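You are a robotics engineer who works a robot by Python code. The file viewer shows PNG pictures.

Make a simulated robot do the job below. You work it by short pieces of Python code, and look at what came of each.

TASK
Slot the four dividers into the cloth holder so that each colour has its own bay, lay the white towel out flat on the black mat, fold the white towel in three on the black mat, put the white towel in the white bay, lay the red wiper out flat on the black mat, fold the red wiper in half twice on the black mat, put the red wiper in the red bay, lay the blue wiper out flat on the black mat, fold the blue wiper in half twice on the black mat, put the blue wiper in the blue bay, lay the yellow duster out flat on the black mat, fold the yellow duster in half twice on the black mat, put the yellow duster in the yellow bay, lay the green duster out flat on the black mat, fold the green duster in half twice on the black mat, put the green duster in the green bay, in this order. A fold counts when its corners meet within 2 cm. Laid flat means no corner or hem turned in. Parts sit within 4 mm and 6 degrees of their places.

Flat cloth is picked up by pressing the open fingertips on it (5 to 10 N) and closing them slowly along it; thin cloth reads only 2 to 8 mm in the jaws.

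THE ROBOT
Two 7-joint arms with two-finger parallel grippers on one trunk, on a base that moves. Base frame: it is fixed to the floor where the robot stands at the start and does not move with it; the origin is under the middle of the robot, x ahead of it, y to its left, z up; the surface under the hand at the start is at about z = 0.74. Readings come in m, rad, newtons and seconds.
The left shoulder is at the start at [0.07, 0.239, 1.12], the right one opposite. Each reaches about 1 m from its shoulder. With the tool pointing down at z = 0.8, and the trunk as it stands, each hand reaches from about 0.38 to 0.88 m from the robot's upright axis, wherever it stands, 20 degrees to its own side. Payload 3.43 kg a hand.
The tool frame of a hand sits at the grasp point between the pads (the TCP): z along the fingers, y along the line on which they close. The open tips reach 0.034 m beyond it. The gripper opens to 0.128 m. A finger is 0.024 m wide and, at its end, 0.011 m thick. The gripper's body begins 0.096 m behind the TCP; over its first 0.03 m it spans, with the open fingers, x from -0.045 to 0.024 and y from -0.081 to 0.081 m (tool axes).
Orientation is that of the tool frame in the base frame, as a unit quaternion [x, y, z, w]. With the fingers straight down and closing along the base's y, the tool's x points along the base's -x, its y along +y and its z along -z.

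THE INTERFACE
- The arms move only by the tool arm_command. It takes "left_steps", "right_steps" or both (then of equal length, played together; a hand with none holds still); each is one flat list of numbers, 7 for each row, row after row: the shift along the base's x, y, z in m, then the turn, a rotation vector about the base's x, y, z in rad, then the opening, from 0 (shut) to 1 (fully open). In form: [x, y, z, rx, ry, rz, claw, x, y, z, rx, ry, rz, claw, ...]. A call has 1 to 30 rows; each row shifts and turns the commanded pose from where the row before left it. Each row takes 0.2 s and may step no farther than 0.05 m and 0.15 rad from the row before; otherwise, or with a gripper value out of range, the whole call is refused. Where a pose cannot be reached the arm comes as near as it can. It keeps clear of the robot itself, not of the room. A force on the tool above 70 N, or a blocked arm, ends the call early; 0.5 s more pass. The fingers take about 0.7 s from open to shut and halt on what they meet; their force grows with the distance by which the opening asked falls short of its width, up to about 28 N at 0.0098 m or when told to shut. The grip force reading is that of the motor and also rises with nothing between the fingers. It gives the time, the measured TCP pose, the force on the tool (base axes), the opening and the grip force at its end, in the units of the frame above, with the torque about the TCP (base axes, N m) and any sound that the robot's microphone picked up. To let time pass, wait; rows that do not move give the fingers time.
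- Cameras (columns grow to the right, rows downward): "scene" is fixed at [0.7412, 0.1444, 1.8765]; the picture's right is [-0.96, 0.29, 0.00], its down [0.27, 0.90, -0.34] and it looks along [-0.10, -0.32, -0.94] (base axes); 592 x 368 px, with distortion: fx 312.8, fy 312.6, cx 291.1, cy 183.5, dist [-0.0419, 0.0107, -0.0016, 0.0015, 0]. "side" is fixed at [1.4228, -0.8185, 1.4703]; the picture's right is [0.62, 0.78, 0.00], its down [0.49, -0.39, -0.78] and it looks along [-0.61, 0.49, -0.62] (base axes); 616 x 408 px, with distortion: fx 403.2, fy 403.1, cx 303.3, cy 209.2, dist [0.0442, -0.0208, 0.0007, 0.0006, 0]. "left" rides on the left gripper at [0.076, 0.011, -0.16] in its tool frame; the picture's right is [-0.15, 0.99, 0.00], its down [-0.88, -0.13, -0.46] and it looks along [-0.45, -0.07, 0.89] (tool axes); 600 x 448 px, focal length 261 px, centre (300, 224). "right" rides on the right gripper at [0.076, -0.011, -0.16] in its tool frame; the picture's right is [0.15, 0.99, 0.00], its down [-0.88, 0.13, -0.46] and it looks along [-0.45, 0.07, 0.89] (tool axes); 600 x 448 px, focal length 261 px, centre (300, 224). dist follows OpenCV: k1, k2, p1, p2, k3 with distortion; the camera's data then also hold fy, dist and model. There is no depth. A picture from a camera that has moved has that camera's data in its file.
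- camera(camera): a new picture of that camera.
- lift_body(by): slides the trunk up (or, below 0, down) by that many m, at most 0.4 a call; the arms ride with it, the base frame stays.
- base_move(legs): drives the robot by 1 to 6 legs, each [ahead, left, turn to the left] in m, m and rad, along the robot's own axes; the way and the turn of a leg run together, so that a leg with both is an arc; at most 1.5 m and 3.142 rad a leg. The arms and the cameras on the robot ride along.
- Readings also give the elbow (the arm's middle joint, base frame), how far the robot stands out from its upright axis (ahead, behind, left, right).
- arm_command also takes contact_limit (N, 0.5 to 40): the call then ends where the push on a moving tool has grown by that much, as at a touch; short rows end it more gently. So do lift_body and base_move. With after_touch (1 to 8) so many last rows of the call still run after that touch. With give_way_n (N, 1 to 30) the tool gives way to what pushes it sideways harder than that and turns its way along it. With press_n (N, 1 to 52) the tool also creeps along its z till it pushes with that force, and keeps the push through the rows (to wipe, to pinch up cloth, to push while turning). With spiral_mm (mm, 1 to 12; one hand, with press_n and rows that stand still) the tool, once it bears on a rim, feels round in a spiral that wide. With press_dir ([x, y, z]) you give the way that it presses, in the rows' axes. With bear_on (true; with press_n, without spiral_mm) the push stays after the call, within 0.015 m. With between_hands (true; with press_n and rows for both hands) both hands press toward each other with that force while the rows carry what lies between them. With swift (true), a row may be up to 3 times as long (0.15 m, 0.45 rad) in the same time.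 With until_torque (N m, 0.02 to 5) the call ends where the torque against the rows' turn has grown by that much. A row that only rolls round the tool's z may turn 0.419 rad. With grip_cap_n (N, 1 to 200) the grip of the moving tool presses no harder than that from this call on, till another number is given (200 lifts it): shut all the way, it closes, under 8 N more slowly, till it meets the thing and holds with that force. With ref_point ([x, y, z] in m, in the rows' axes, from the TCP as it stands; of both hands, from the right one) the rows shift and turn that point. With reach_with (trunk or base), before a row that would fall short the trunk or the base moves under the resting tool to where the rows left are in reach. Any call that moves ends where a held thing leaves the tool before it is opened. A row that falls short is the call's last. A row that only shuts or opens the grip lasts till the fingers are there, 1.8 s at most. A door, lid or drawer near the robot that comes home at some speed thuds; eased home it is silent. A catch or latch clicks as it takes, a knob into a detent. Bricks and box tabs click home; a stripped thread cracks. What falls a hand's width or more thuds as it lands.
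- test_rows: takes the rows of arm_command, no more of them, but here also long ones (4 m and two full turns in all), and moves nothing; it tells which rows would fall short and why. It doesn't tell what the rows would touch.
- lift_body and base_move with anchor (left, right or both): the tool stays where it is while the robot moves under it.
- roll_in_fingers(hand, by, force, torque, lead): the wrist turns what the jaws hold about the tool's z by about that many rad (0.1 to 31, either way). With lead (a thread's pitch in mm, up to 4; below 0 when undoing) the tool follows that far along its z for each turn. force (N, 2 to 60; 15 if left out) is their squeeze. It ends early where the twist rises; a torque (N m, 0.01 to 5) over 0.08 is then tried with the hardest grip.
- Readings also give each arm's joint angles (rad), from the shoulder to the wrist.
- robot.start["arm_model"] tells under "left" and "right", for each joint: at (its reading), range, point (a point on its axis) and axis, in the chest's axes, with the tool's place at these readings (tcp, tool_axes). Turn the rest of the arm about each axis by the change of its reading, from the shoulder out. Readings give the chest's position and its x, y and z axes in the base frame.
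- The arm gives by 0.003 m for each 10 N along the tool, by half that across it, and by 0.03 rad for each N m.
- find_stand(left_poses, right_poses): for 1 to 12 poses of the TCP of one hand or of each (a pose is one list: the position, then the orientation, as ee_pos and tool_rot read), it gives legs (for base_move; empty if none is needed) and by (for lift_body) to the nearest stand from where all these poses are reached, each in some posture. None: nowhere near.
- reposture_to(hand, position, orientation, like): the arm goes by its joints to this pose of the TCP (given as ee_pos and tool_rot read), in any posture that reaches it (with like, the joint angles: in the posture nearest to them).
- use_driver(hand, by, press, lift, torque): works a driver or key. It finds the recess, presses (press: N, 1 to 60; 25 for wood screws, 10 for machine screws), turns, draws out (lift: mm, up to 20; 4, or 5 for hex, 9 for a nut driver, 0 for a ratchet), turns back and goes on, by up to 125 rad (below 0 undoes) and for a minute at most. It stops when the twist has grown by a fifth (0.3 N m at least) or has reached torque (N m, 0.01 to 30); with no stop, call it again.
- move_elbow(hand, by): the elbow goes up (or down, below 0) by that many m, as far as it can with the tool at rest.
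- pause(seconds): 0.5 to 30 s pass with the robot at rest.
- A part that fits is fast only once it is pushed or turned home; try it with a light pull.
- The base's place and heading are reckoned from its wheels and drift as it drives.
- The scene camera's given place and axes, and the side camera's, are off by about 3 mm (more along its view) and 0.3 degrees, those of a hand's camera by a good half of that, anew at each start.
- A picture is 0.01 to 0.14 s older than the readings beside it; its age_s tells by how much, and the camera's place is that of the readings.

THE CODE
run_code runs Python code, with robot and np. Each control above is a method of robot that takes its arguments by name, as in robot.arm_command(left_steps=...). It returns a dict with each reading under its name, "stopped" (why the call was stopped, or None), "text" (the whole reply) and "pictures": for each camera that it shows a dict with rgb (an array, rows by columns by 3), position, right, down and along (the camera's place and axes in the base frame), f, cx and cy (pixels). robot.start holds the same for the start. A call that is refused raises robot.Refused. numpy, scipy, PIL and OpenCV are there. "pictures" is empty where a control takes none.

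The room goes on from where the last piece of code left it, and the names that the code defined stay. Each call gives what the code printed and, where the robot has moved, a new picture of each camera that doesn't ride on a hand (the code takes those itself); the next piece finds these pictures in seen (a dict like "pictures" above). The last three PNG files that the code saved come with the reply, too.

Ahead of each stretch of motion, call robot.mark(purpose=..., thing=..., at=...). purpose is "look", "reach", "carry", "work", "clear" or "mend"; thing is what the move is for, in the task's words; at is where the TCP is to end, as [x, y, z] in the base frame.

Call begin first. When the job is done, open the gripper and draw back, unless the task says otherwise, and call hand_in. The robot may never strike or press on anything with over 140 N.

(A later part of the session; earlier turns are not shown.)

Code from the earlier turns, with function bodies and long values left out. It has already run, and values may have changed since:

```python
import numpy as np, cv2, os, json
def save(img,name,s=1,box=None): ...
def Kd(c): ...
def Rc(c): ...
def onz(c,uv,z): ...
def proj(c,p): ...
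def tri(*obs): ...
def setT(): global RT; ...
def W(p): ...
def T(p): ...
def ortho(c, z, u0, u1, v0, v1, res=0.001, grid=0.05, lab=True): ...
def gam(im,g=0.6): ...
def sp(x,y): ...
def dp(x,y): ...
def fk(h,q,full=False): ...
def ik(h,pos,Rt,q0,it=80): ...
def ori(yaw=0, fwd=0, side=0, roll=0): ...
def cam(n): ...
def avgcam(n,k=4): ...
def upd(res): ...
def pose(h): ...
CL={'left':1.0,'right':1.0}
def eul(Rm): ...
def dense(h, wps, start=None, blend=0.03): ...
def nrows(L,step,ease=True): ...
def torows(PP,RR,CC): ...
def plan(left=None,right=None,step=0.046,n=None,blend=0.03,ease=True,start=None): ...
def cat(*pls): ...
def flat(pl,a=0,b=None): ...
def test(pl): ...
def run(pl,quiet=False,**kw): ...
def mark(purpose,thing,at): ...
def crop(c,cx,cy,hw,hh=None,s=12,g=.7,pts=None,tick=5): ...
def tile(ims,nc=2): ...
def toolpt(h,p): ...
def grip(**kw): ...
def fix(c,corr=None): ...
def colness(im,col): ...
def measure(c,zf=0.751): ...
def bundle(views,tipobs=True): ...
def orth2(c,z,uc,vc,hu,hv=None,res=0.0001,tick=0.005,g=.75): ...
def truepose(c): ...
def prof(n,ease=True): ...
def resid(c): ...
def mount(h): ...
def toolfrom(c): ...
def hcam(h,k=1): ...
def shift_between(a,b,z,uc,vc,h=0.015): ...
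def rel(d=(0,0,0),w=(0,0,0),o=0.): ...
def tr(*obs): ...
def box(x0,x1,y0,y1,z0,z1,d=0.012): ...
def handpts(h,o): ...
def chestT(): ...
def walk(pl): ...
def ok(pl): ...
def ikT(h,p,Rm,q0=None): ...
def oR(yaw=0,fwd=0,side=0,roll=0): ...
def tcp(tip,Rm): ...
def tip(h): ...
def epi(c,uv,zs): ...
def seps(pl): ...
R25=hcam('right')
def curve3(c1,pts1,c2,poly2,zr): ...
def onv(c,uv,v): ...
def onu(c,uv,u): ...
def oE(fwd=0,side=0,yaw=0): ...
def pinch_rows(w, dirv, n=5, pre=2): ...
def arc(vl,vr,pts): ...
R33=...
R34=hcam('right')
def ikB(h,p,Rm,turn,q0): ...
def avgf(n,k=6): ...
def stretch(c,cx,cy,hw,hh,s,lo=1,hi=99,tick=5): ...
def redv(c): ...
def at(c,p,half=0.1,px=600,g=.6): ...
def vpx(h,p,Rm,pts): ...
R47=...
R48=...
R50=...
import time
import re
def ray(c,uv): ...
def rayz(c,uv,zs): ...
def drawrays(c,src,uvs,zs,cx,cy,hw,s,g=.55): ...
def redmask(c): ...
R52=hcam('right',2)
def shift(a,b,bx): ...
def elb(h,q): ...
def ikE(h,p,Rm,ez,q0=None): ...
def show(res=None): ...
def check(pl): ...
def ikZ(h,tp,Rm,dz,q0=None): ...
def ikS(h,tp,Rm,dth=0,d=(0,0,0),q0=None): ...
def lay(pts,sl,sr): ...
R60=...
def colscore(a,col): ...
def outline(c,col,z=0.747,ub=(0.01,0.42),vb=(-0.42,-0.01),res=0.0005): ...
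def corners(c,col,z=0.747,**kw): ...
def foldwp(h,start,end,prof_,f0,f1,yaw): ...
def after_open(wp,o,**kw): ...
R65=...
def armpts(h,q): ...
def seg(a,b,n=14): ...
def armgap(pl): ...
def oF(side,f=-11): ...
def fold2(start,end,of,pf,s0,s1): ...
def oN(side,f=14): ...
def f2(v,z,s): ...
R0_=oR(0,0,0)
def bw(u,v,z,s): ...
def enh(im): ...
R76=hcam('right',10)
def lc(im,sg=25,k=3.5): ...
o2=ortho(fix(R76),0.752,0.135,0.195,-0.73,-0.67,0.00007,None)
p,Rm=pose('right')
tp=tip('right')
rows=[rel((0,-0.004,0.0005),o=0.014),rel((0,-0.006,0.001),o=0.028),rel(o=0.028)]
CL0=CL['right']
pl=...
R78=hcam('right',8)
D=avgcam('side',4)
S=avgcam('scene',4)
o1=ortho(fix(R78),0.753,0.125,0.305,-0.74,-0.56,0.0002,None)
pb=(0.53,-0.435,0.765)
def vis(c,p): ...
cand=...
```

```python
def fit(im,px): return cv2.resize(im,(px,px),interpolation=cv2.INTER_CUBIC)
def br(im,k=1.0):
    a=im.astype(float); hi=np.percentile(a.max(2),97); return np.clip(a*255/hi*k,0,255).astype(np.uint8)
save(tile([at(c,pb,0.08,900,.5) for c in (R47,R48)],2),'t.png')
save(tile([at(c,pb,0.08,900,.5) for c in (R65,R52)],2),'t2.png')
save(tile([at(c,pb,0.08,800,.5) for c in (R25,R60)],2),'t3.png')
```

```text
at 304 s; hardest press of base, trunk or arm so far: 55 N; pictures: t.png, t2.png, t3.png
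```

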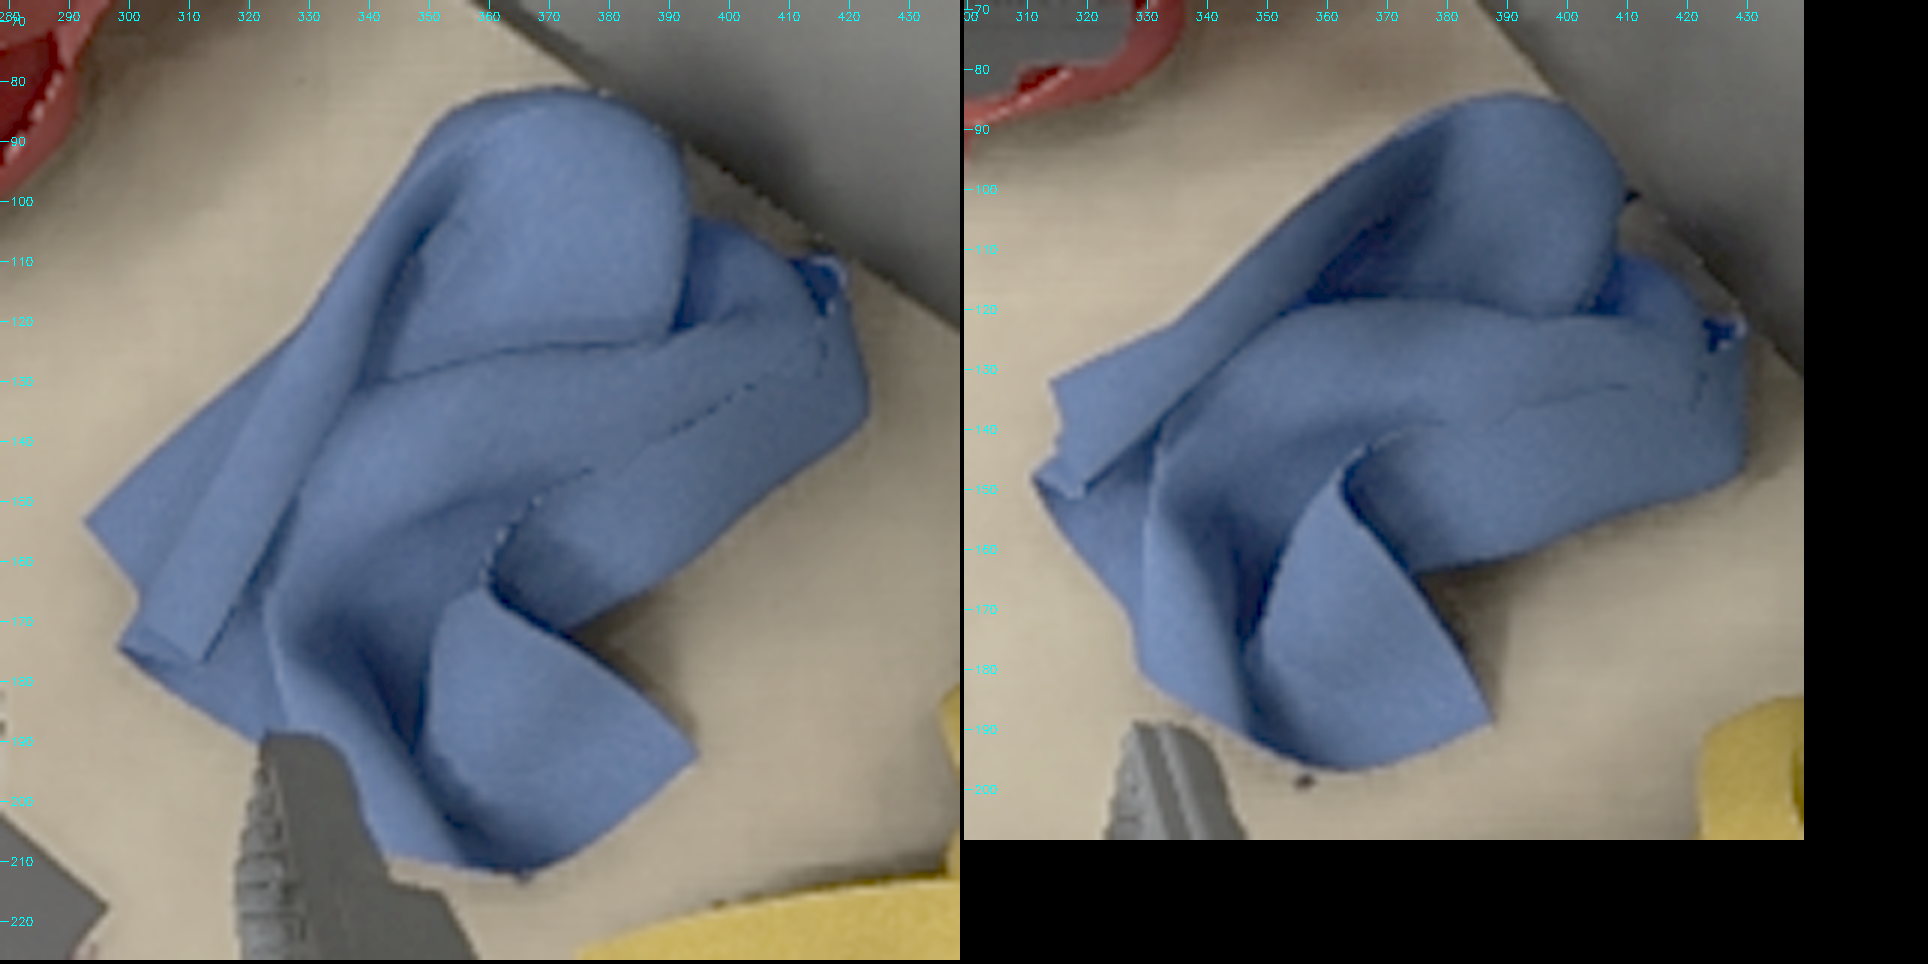

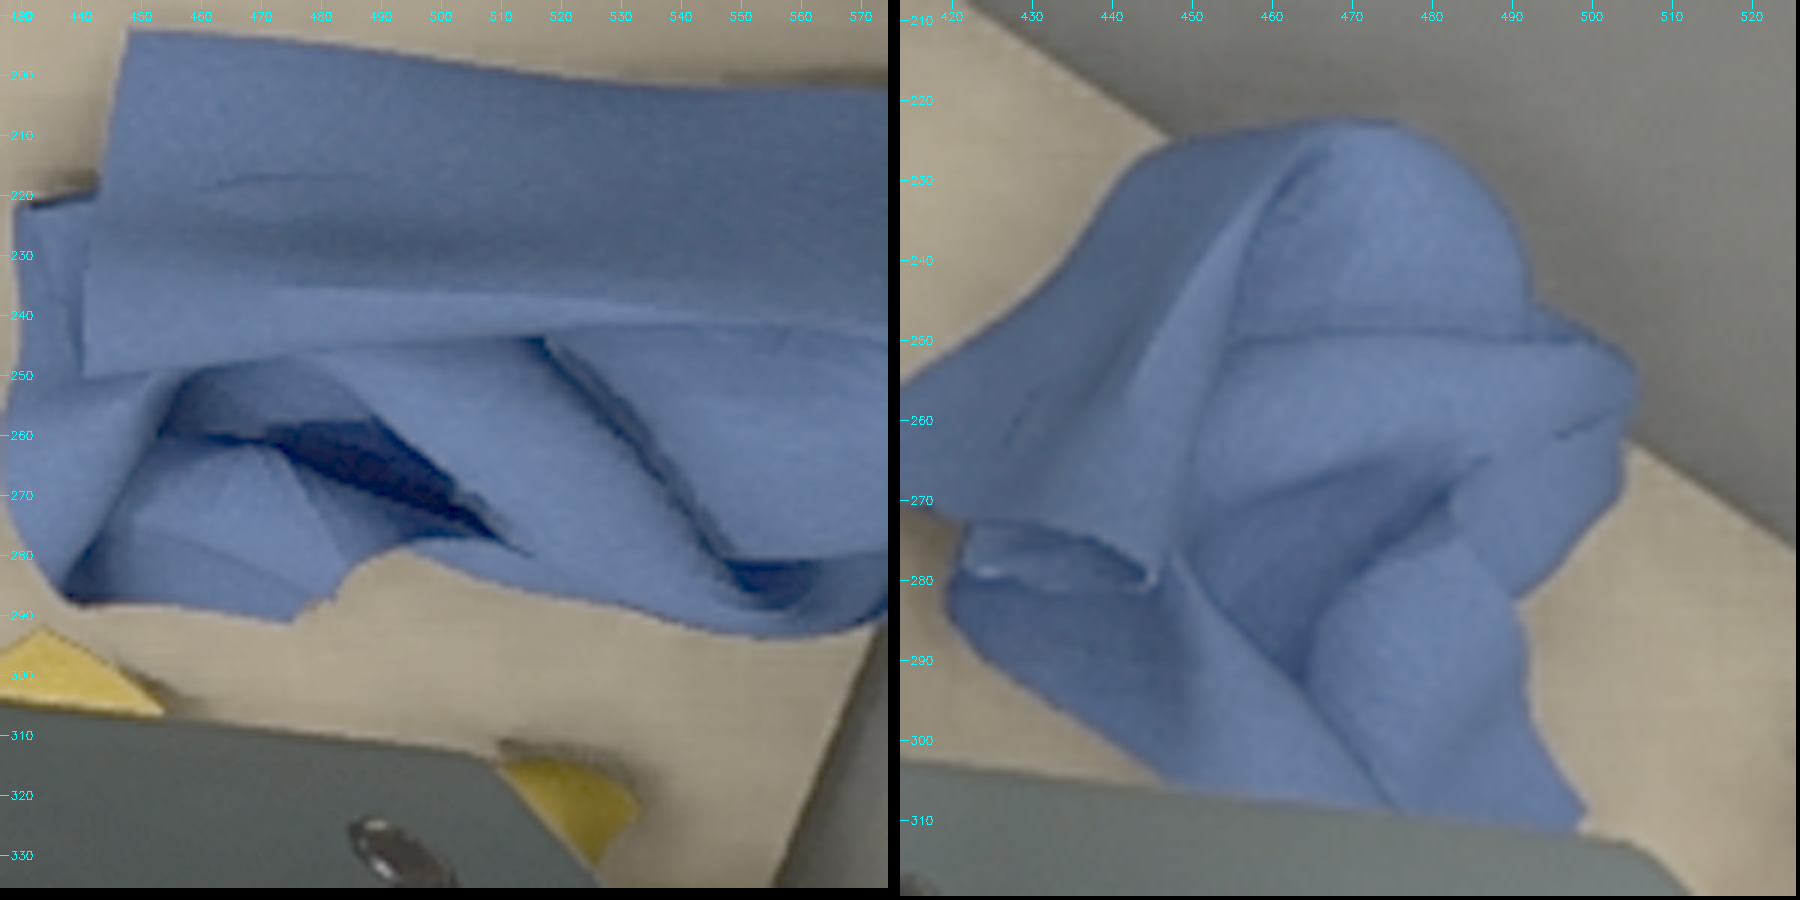

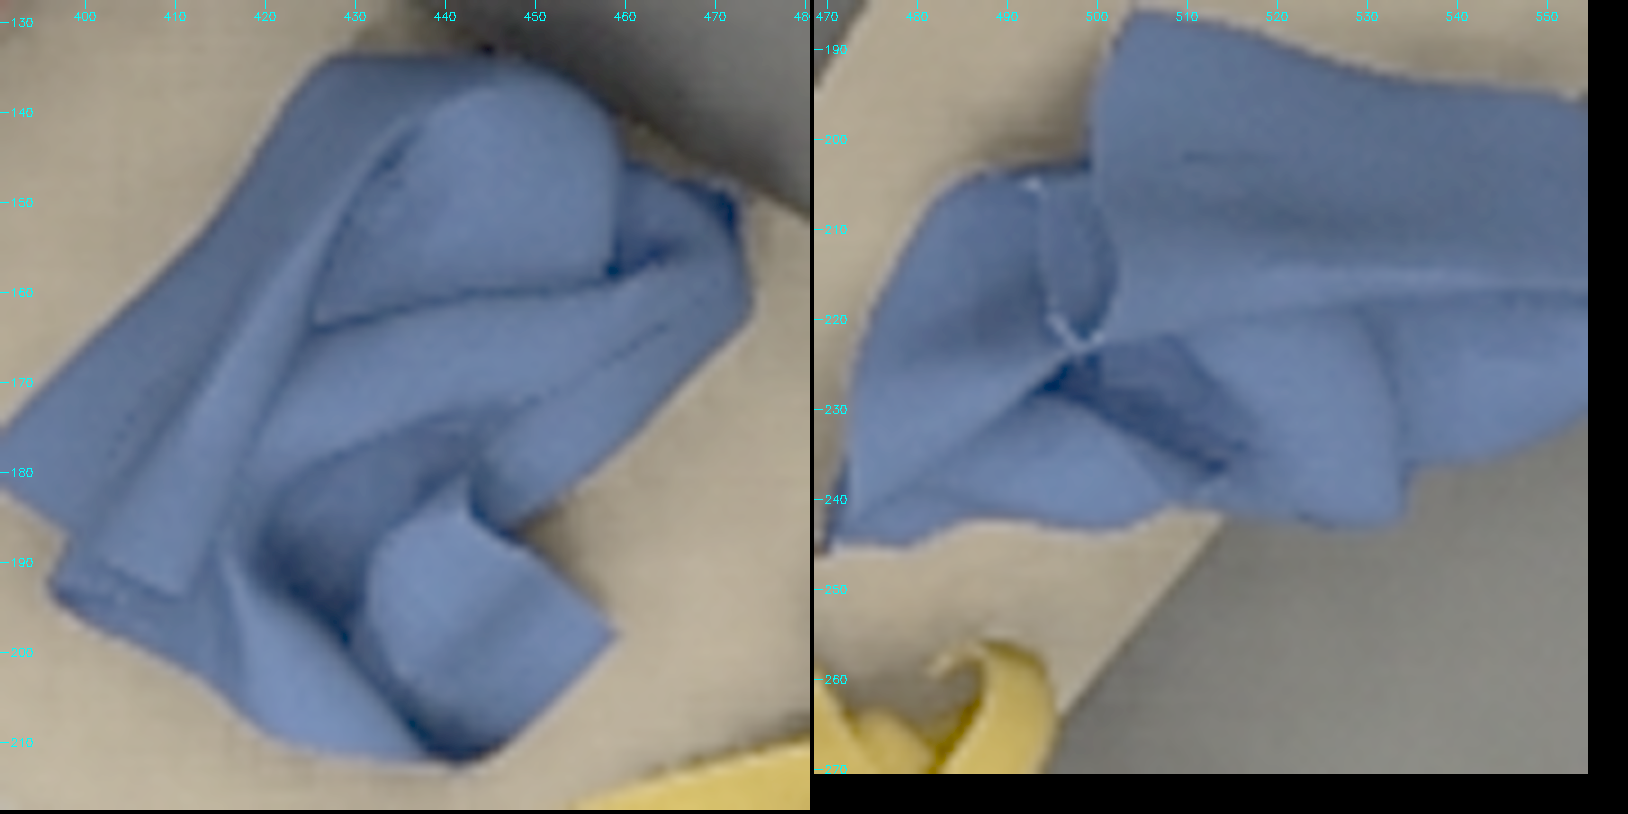

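```python
print('A',tr((R47,(292.7,153.3)),(R65,(448,192.7)),(R48,(313.7,131.7)),(R60,(504,185.5))))
print('B',tr((R47,(394.7,192.3)),(R48,(387.7,188.5)),(R25,(459.3,198)),(D,(418,255.3))))
print('B2',tr((R47,(394.7,192.3)),(R65,(475,291.5))), tr((R47,(394.7,192.3)),(R52,(499.5,309))))
print('Bup',tr((R47,(360,164)),(R48,(362,147)),(D,(419,232.5))))
print('Afold',tr((R47,(312,176.5)),(R65,(440.5,250)),(R52,(445,281))))
print('Z',tr((R47,(298.5,174.3)),(R65,(429,222)),(R48,(310.7,148))))
save(tile([orth2(R47,0.75,0.50,-0.435,0.08,res=0.00018,tick=0.01,g=.5),orth2(R65,0.75,0.50,-0.435,0.08,res=0.00018,tick=0.01,g=.5),orth2(R25,0.75,0.50,-0.435,0.08,res=0.00018,tick=0.01,g=.5),orth2(R48,0.75,0.50,-0.435,0.08,res=0.00018,tick=0.01,g=.5)],2),'t.png')
```

```text
A (array([ 0.4815, -0.3687,  0.7425]), [1.61, 0.33, 1.18, 0.53])
B (array([ 0.518 , -0.494 ,  0.7454]), [0.66, 0.97, 1.08, 1.05])
B2 (array([ 0.5199, -0.4938,  0.7422]), [0.52, 0.58]) (array([ 0.5188, -0.4948,  0.7422]), [0.89, 0.9])
Bup (array([ 0.5111, -0.4483,  0.7821]), [2.34, 2.53, 1.62])
Afold (array([ 0.4736, -0.417 ,  0.7712]), [1.28, 0.72, 1.32])
Z (array([ 0.4654, -0.3953,  0.7541]), [1.64, 0.7, 1.11])
at 304 s; hardest press of base, trunk or arm so far: 55 N; pictures: t.png
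```

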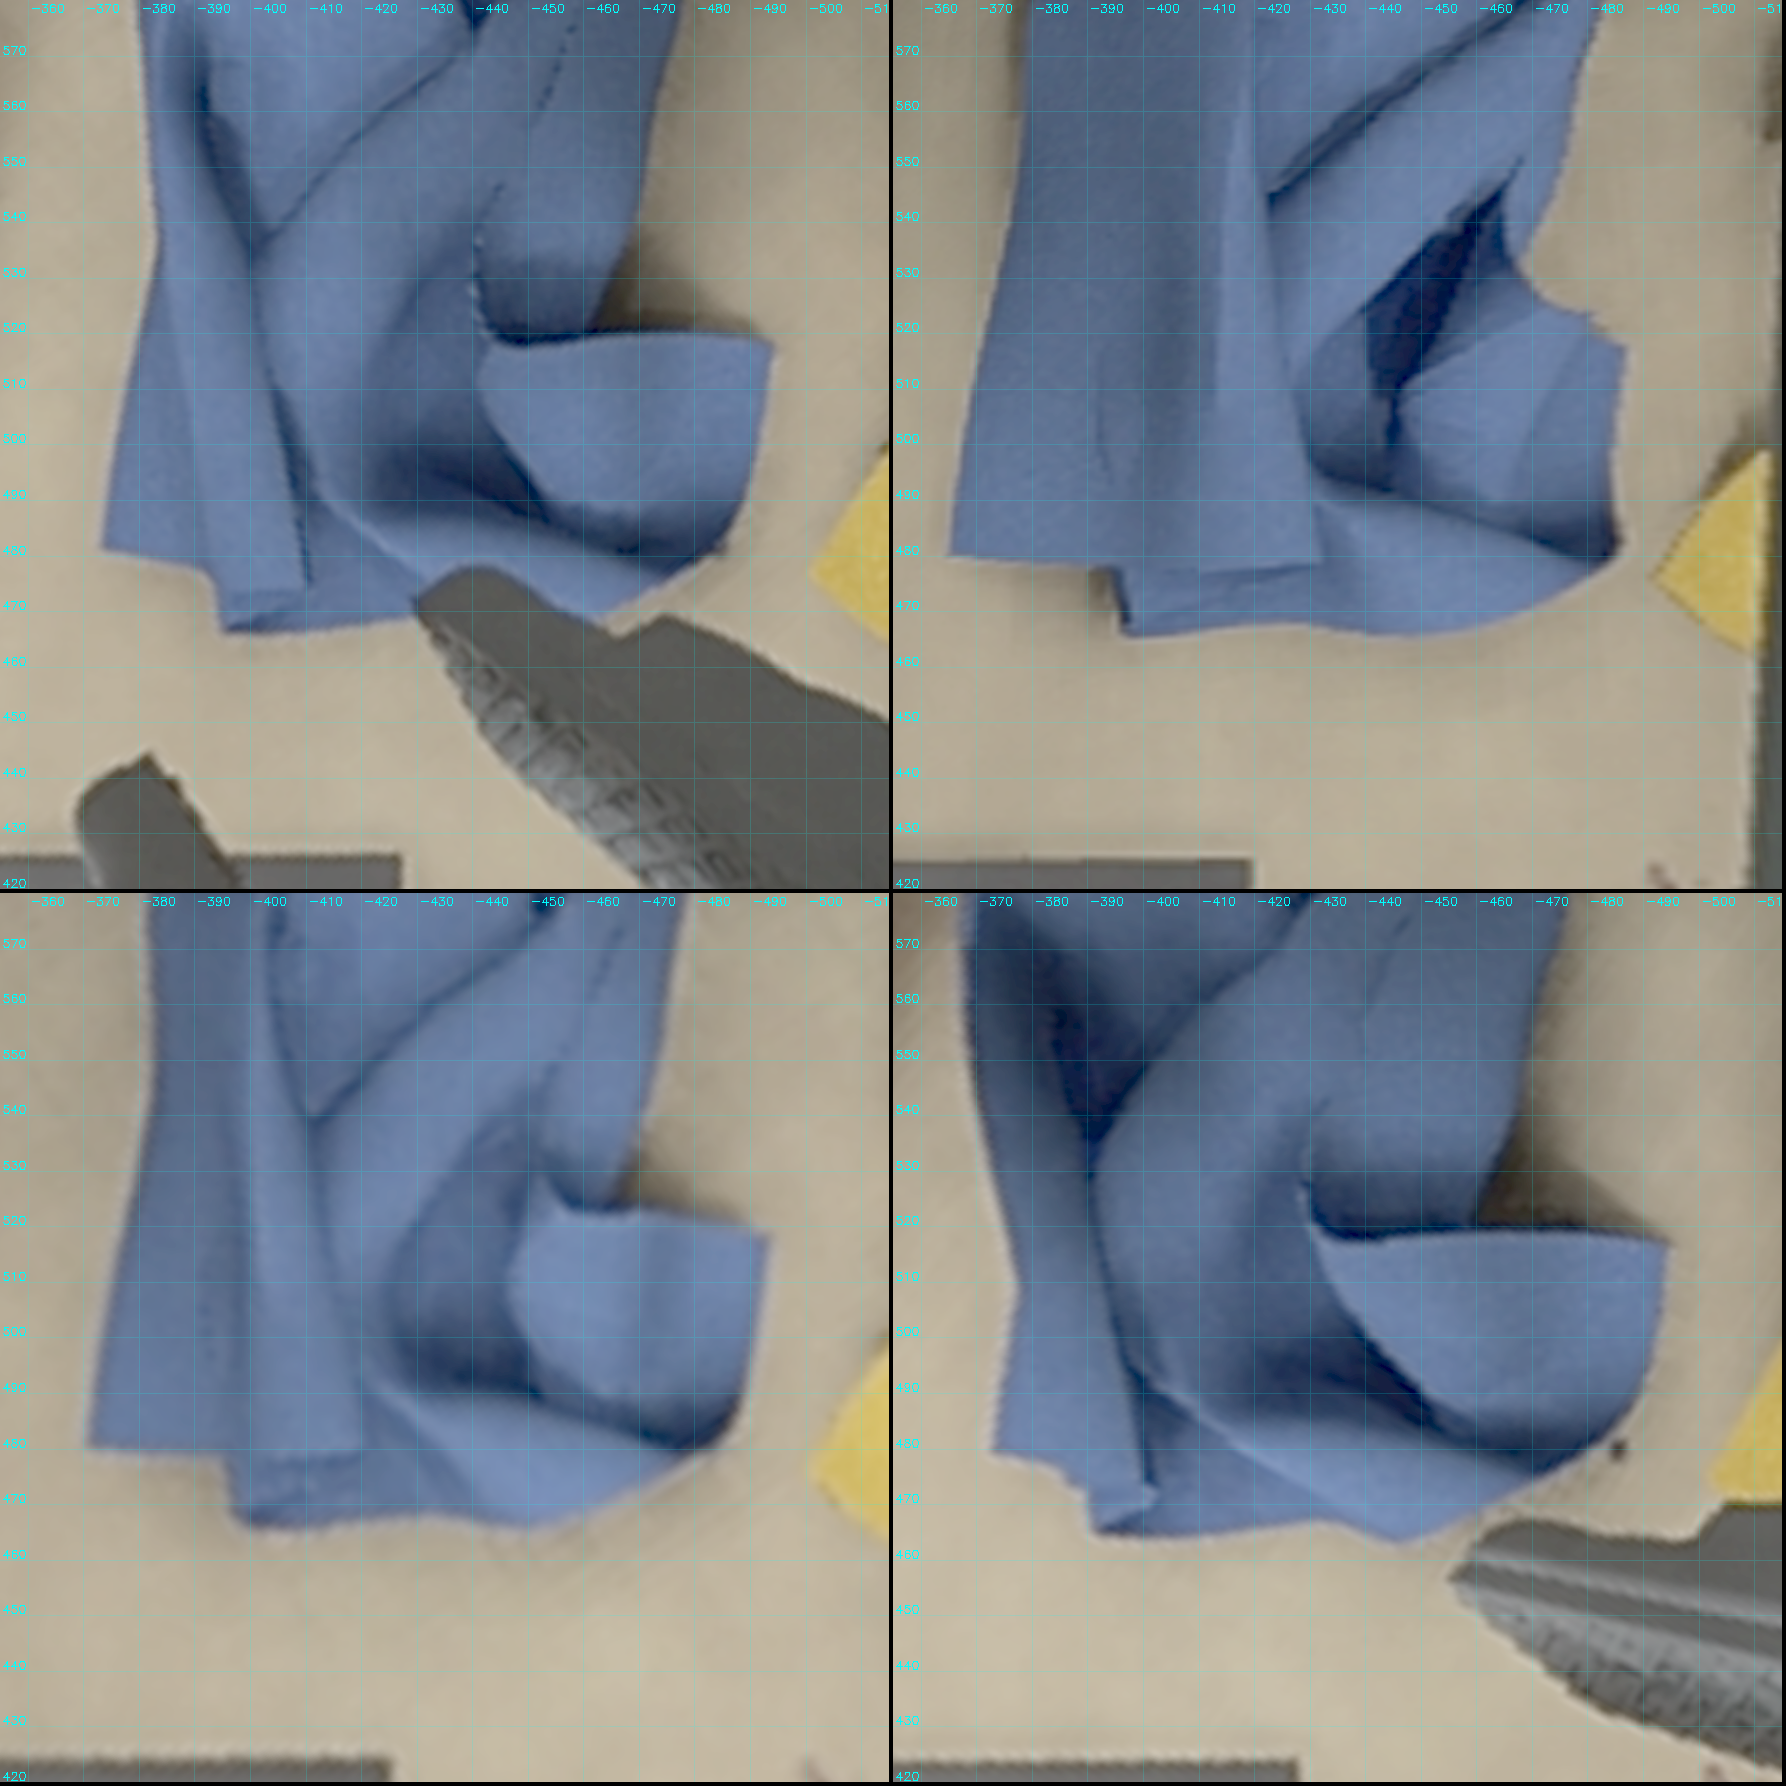

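```python
for px in [(504,185.5),(502.3,188),(500.7,192),(499.8,196),(499.5,200),(500.2,205),(501.7,210),(502,215)]:
    print(px,[np.round(onu(R60,px,u),4) for u in (0.4805,0.478)])
for dz in (0,-0.07,-0.12):
    print('dz',dz)
    for h,tp,Rm in [('right',(0.505,-0.486,0.742),oR(-8,0,2)),('right',(0.505,-0.486,0.742),oR(-8,3,2)),('left',(0.497,-0.378,0.747),oE(28,0)),('left',(0.497,-0.378,0.747),oE(20,0)),('left',(0.497,-0.378,0.747),oE(15,0))]:
        print(' ',h,tp,*ikS(h,tp,Rm,0,(0,0,dz)))
```

```text
(504, 185.5) [array([ 0.4805, -0.3676,  0.7435]), array([ 0.478 , -0.3667,  0.7451])]
(502.3, 188) [array([ 0.4805, -0.3719,  0.7435]), array([ 0.478 , -0.371 ,  0.7452])]
(500.7, 192) [array([ 0.4805, -0.378 ,  0.7451]), array([ 0.478 , -0.377 ,  0.7467])]
(499.8, 196) [array([ 0.4805, -0.3836,  0.7475]), array([ 0.478 , -0.3826,  0.7492])]
(499.5, 200) [array([ 0.4805, -0.3887,  0.7508]), array([ 0.478 , -0.3877,  0.7524])]
(500.2, 205) [array([ 0.4805, -0.3942,  0.7563]), array([ 0.478 , -0.3931,  0.7579])]
(501.7, 210) [array([ 0.4805, -0.399 ,  0.7627]), array([ 0.478 , -0.3979,  0.7643])]
(502, 215) [array([ 0.4805, -0.4048,  0.7677]), array([ 0.478 , -0.4037,  0.7692])]
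dz 0
  right (0.505, -0.486, 0.742) [ 1.38  0.14 -1.87  0.28 -1.28  1.29  0.26] 0.0001 [ 0.18 -0.51  1.09]
  right (0.505, -0.486, 0.742) [ 1.42  0.26 -1.88  0.57 -1.34  1.2   0.43] 0.0001 [ 0.17 -0.56  1.11]
  left (0.497, -0.378, 0.747) [ 1.43 -0.3  -2.12  0.63  1.42 -0.91 -0.41] 0.0002 [ 0.15 -0.15  1.11]
  left (0.497, -0.378, 0.747) [ 1.29 -0.38 -1.57  0.3   1.14 -1.09 -0.78] 0.0052 [ 0.13 -0.19  1.08]
  left (0.497, -0.378, 0.747) [ 1.31 -0.38 -1.57  0.27  1.23 -1.13 -0.85] 0.0187 [ 0.13 -0.19  1.08]
dz -0.07
  right (0.505, -0.486, 0.742) [ 1.51  0.26 -1.88  0.55 -1.28  1.34  0.4 ] 0.0001 [ 0.18 -0.55  1.08]
  right (0.505, -0.486, 0.742) [ 1.53  0.32 -1.89  0.71 -1.33  1.26  0.5 ] 0.0 [ 0.17 -0.58  1.09]
  left (0.497, -0.378, 0.747) [ 1.56 -0.25 -2.08  0.79  1.46 -0.98 -0.37] 0.0 [ 0.17 -0.13  1.09]
  left (0.497, -0.378, 0.747) [ 1.5  -0.34 -2.01  0.48  1.64 -1.09 -0.68] 0.0001 [ 0.15 -0.17  1.07]
  left (0.497, -0.378, 0.747) [ 1.41 -0.38 -1.57  0.29  1.29 -1.23 -0.85] 0.0088 [ 0.14 -0.19  1.05]
dz -0.12
  right (0.505, -0.486, 0.742) [ 1.58  0.28 -1.88  0.62 -1.27  1.39  0.44] 0.0 [ 0.18 -0.57  1.06]
  right (0.505, -0.486, 0.742) [ 1.6   0.34 -1.89  0.76 -1.32  1.32  0.53] 0.0001 [ 0.17 -0.59  1.07]
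  left (0.497, -0.378, 0.747) [ 1.64 -0.23 -2.05  0.85  1.49 -1.03 -0.37] 0.0002 [ 0.17 -0.12  1.08]
  left (0.497, -0.378, 0.747) [ 1.59 -0.3  -1.99  0.56  1.66 -1.14 -0.65] 0.0 [ 0.16 -0.15  1.06]
  left (0.497, -0.378, 0.747) [ 1.49 -0.38 -1.57  0.3   1.34 -1.3  -0.85] 0.0048 [ 0.14 -0.19  1.03]
at 304 s; hardest press of base, trunk or arm so far: 55 N; pictures: none, as the robot has not moved
```

```python
Rl=oE(27,0,-2); pl_=tcp((0.474,-0.379,0.775),Rl)
Rr=oR(-8,10,14); pr_=tcp((0.49,-0.525,0.85),Rr)
pl=plan(left=[(tcp((0.38,-0.24,0.85),Rl),ori(0,24,-6,-75),0.028),(tcp((0.455,-0.365,0.81),Rl),Rl,0.028),(pl_,Rl,0.028)],right=[(tcp((0.38,-0.575,0.875),Rr),oR(-4,7,8),0.028),(pr_,Rr,0.028)],blend=0.06)
print(armgap(pl))
if ok(pl):
    mark('reach','blue wiper',tcp((0.497,-0.379,0.748),Rl)); run(pl)
    L46=hcam('left',3); R79=hcam('right',3)
    save(tile([at(L46,(0.49,-0.385,0.75),0.06,900,.55),at(R79,(0.51,-0.44,0.75),0.1,900,.55)],2),'t.png')
```

```text
[0.691 0.671 0.633 0.589 0.545 0.501 0.457 0.412 0.366 0.319 0.273 0.233 0.213 0.206]
hands apart (0.044, 13) max u {'left': 0.5, 'right': 0.554} body z {'left': 0.853, 'right': 0.947} finger z {'left': 0.762, 'right': 0.841}
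 | left elbow z>=1.14 margin (0.17, 2) q [ 1.52 -0.23 -2.1   0.86  1.39 -0.94 -0.31] | right elbow z>=1.18 margin (0.55, 3) q [ 1.58  0.61 -1.84  1.07 -1.31  1.07  0.52]
rows 13 | every row is in reach
t 307.4 stopped None
left [ 0.4579 -0.3783  0.804 ] ZYX [-92.27   0.01  27.08] F [ 0.   0.2 -0.2] M [-0.02  0.    0.  ] open 0.0285 gf 0.0 q [ 1.52 -0.21 -2.09  0.91  1.35 -0.96 -0.28]
right [ 0.4823 -0.5314  0.8818] ZYX [172.12  10.09 -14.15] F [ 0.4 -0.4 -0.2] M [-0.02 -0.01  0.04] open 0.0277 gf 0.0 q [ 1.59  0.63 -1.84  1.12 -1.33  1.06  0.54]
  >> left joints allow a turn about the tool's z of: [2.618, -3.316]
  >> right joints allow a turn about the tool's z of: [2.618, -3.491]
  >> hardest press of base, trunk or arm so far: 55 N
  >> stops so far: 1
elbows [ 0.169 -0.112  1.15 ] [ 0.123 -0.699  1.182]
at 307 s; hardest press of base, trunk or arm so far: 55 N; pictures: scene, side, t.png
```

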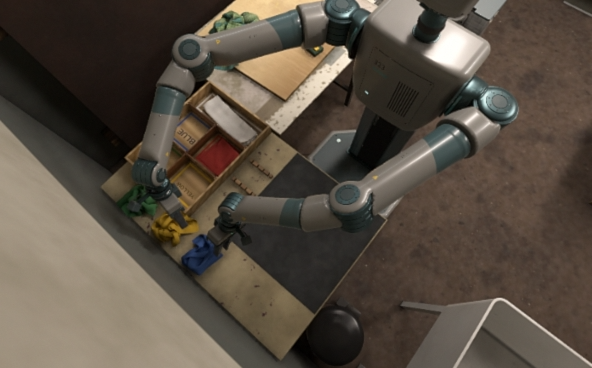

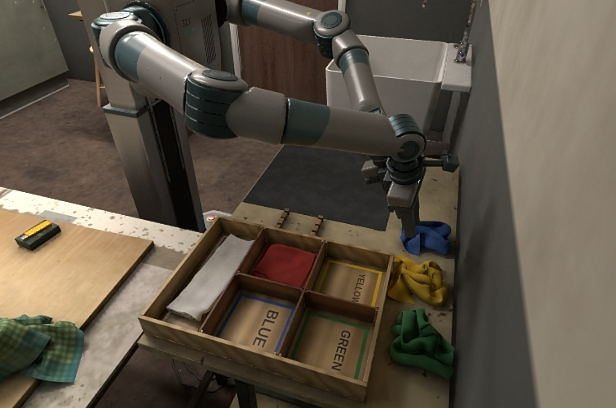

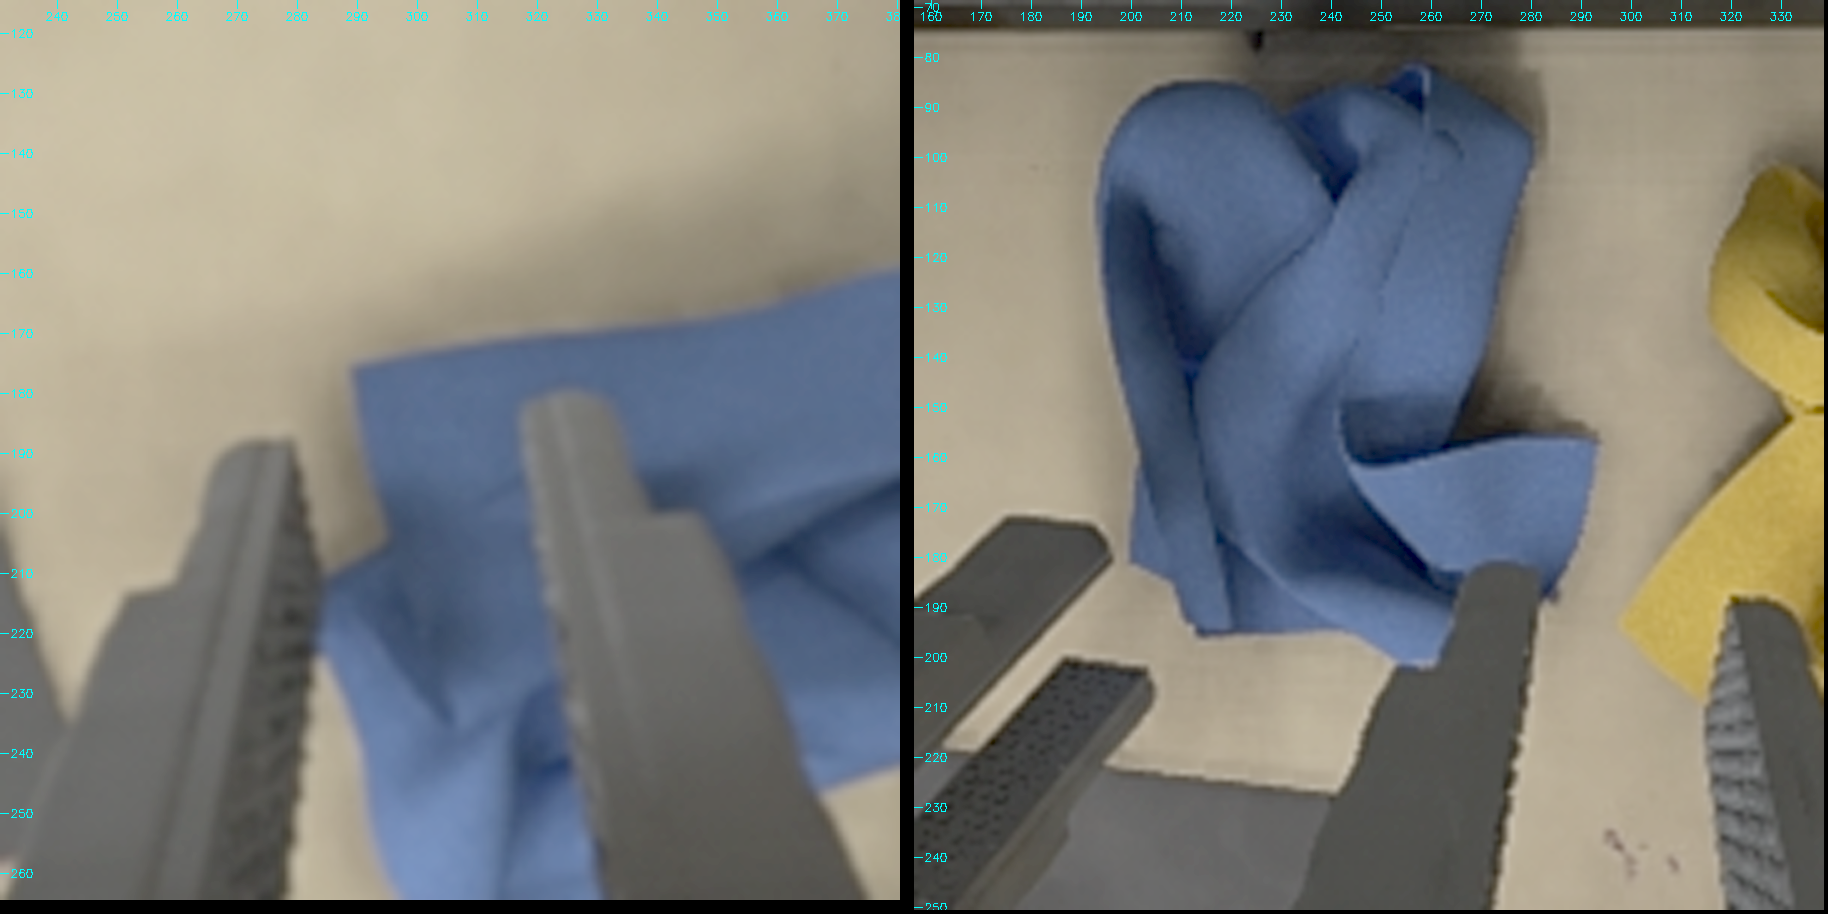

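```python
show()
import inspect
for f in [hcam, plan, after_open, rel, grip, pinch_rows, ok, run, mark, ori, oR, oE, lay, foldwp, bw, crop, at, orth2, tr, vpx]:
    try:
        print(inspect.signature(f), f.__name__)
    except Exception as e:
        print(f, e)
L47=hcam('left',4); R80=hcam('right',4)
save(L47['rgb'],'a.png',2); save(R80['rgb'],'b.png',2)
S=avgcam('scene',4); save(S['rgb'],'c.png',2)
```

```text
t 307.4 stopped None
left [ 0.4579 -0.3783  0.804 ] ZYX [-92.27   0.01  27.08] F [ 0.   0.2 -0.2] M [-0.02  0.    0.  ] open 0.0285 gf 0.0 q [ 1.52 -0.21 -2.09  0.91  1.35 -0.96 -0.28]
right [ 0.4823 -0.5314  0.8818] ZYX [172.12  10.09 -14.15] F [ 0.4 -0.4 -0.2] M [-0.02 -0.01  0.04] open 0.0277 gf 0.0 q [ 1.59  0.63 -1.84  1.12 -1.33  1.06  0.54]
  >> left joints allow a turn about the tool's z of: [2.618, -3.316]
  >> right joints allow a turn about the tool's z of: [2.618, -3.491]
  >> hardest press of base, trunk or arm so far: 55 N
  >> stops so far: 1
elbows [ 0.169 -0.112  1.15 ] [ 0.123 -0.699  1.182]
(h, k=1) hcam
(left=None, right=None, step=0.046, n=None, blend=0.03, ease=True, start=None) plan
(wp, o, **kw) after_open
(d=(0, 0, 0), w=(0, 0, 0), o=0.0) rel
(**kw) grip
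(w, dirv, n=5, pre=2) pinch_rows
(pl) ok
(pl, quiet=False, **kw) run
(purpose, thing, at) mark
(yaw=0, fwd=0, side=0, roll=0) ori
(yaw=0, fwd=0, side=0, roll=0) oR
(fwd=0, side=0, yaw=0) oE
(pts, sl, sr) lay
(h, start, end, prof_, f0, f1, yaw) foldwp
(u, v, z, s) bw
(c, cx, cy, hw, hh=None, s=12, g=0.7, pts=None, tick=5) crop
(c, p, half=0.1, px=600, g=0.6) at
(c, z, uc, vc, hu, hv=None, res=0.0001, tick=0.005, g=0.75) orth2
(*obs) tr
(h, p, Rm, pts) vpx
at 307 s; hardest press of base, trunk or arm so far: 55 N; pictures: a.png, b.png, c.png
```

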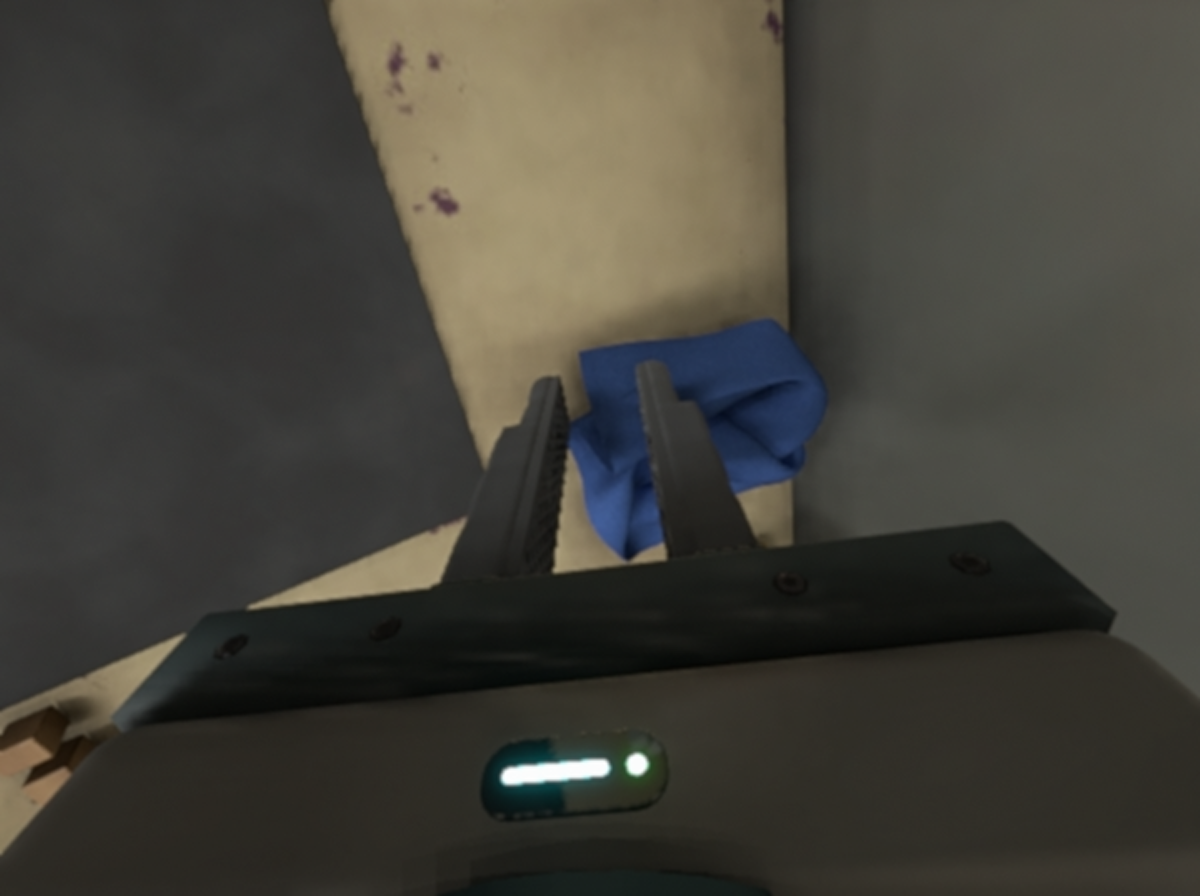

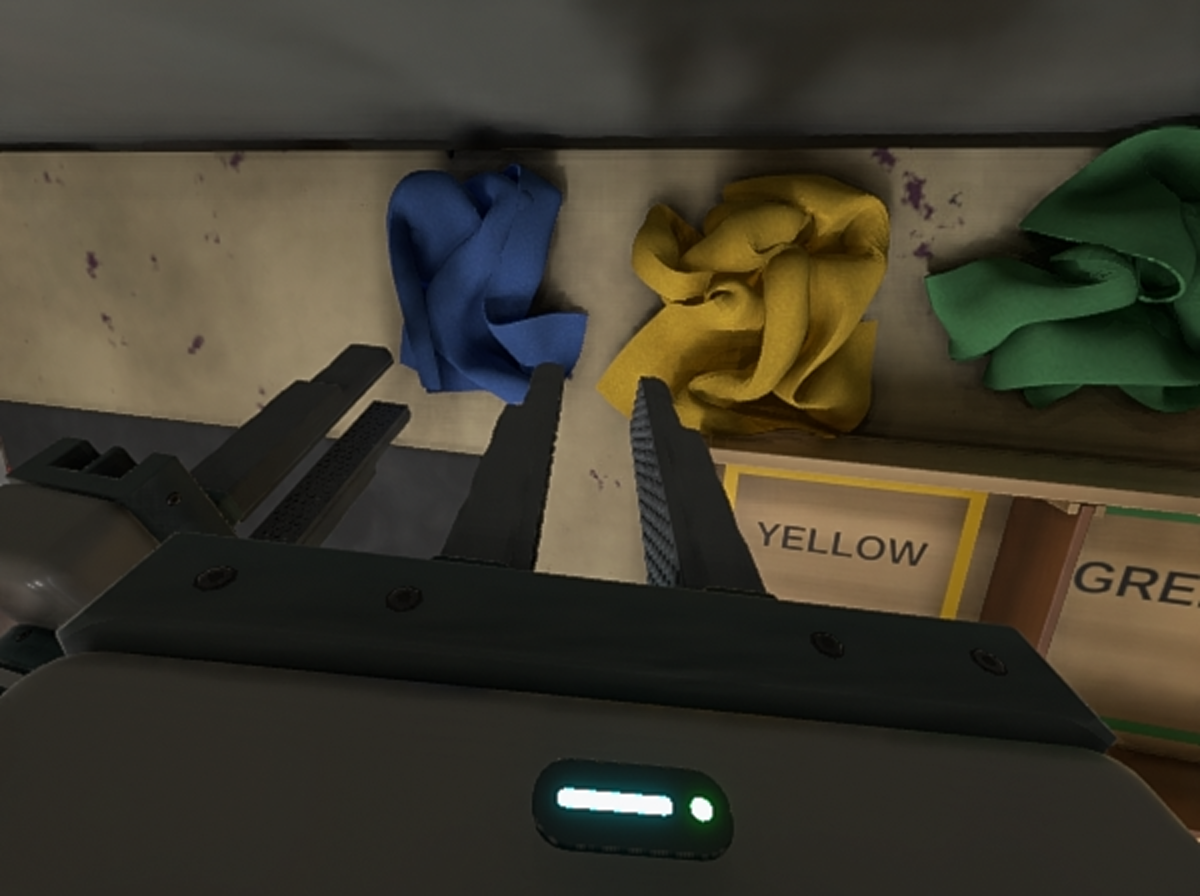

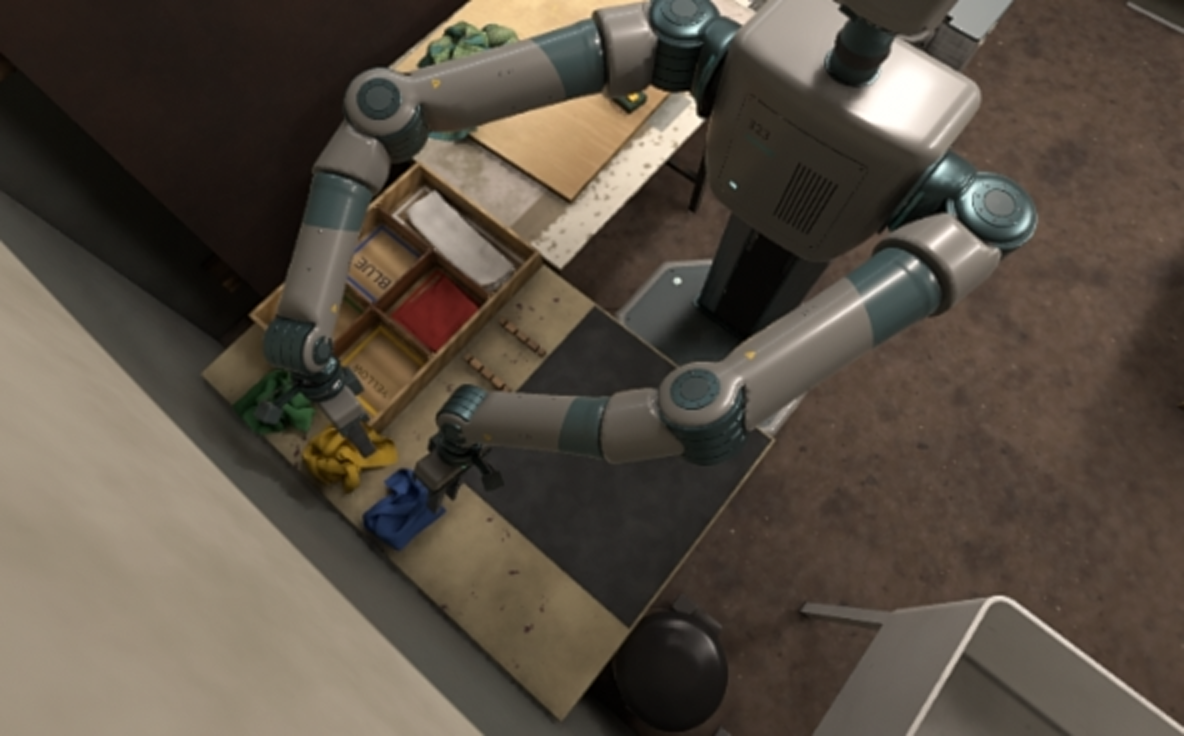

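```python
save(crop(R80,245,150,70,s=12),'a.png',1)
save(crop(L47,345,215,75,s=11),'b.png',1)
print(tr((L47,(290.3,176.3)),(R80,(200.3,181))))
```

```text
(array([ 0.4797, -0.3702,  0.7428]), [0.96, 0.69])
at 307 s; hardest press of base, trunk or arm so far: 55 N; pictures: a.png, b.png
```

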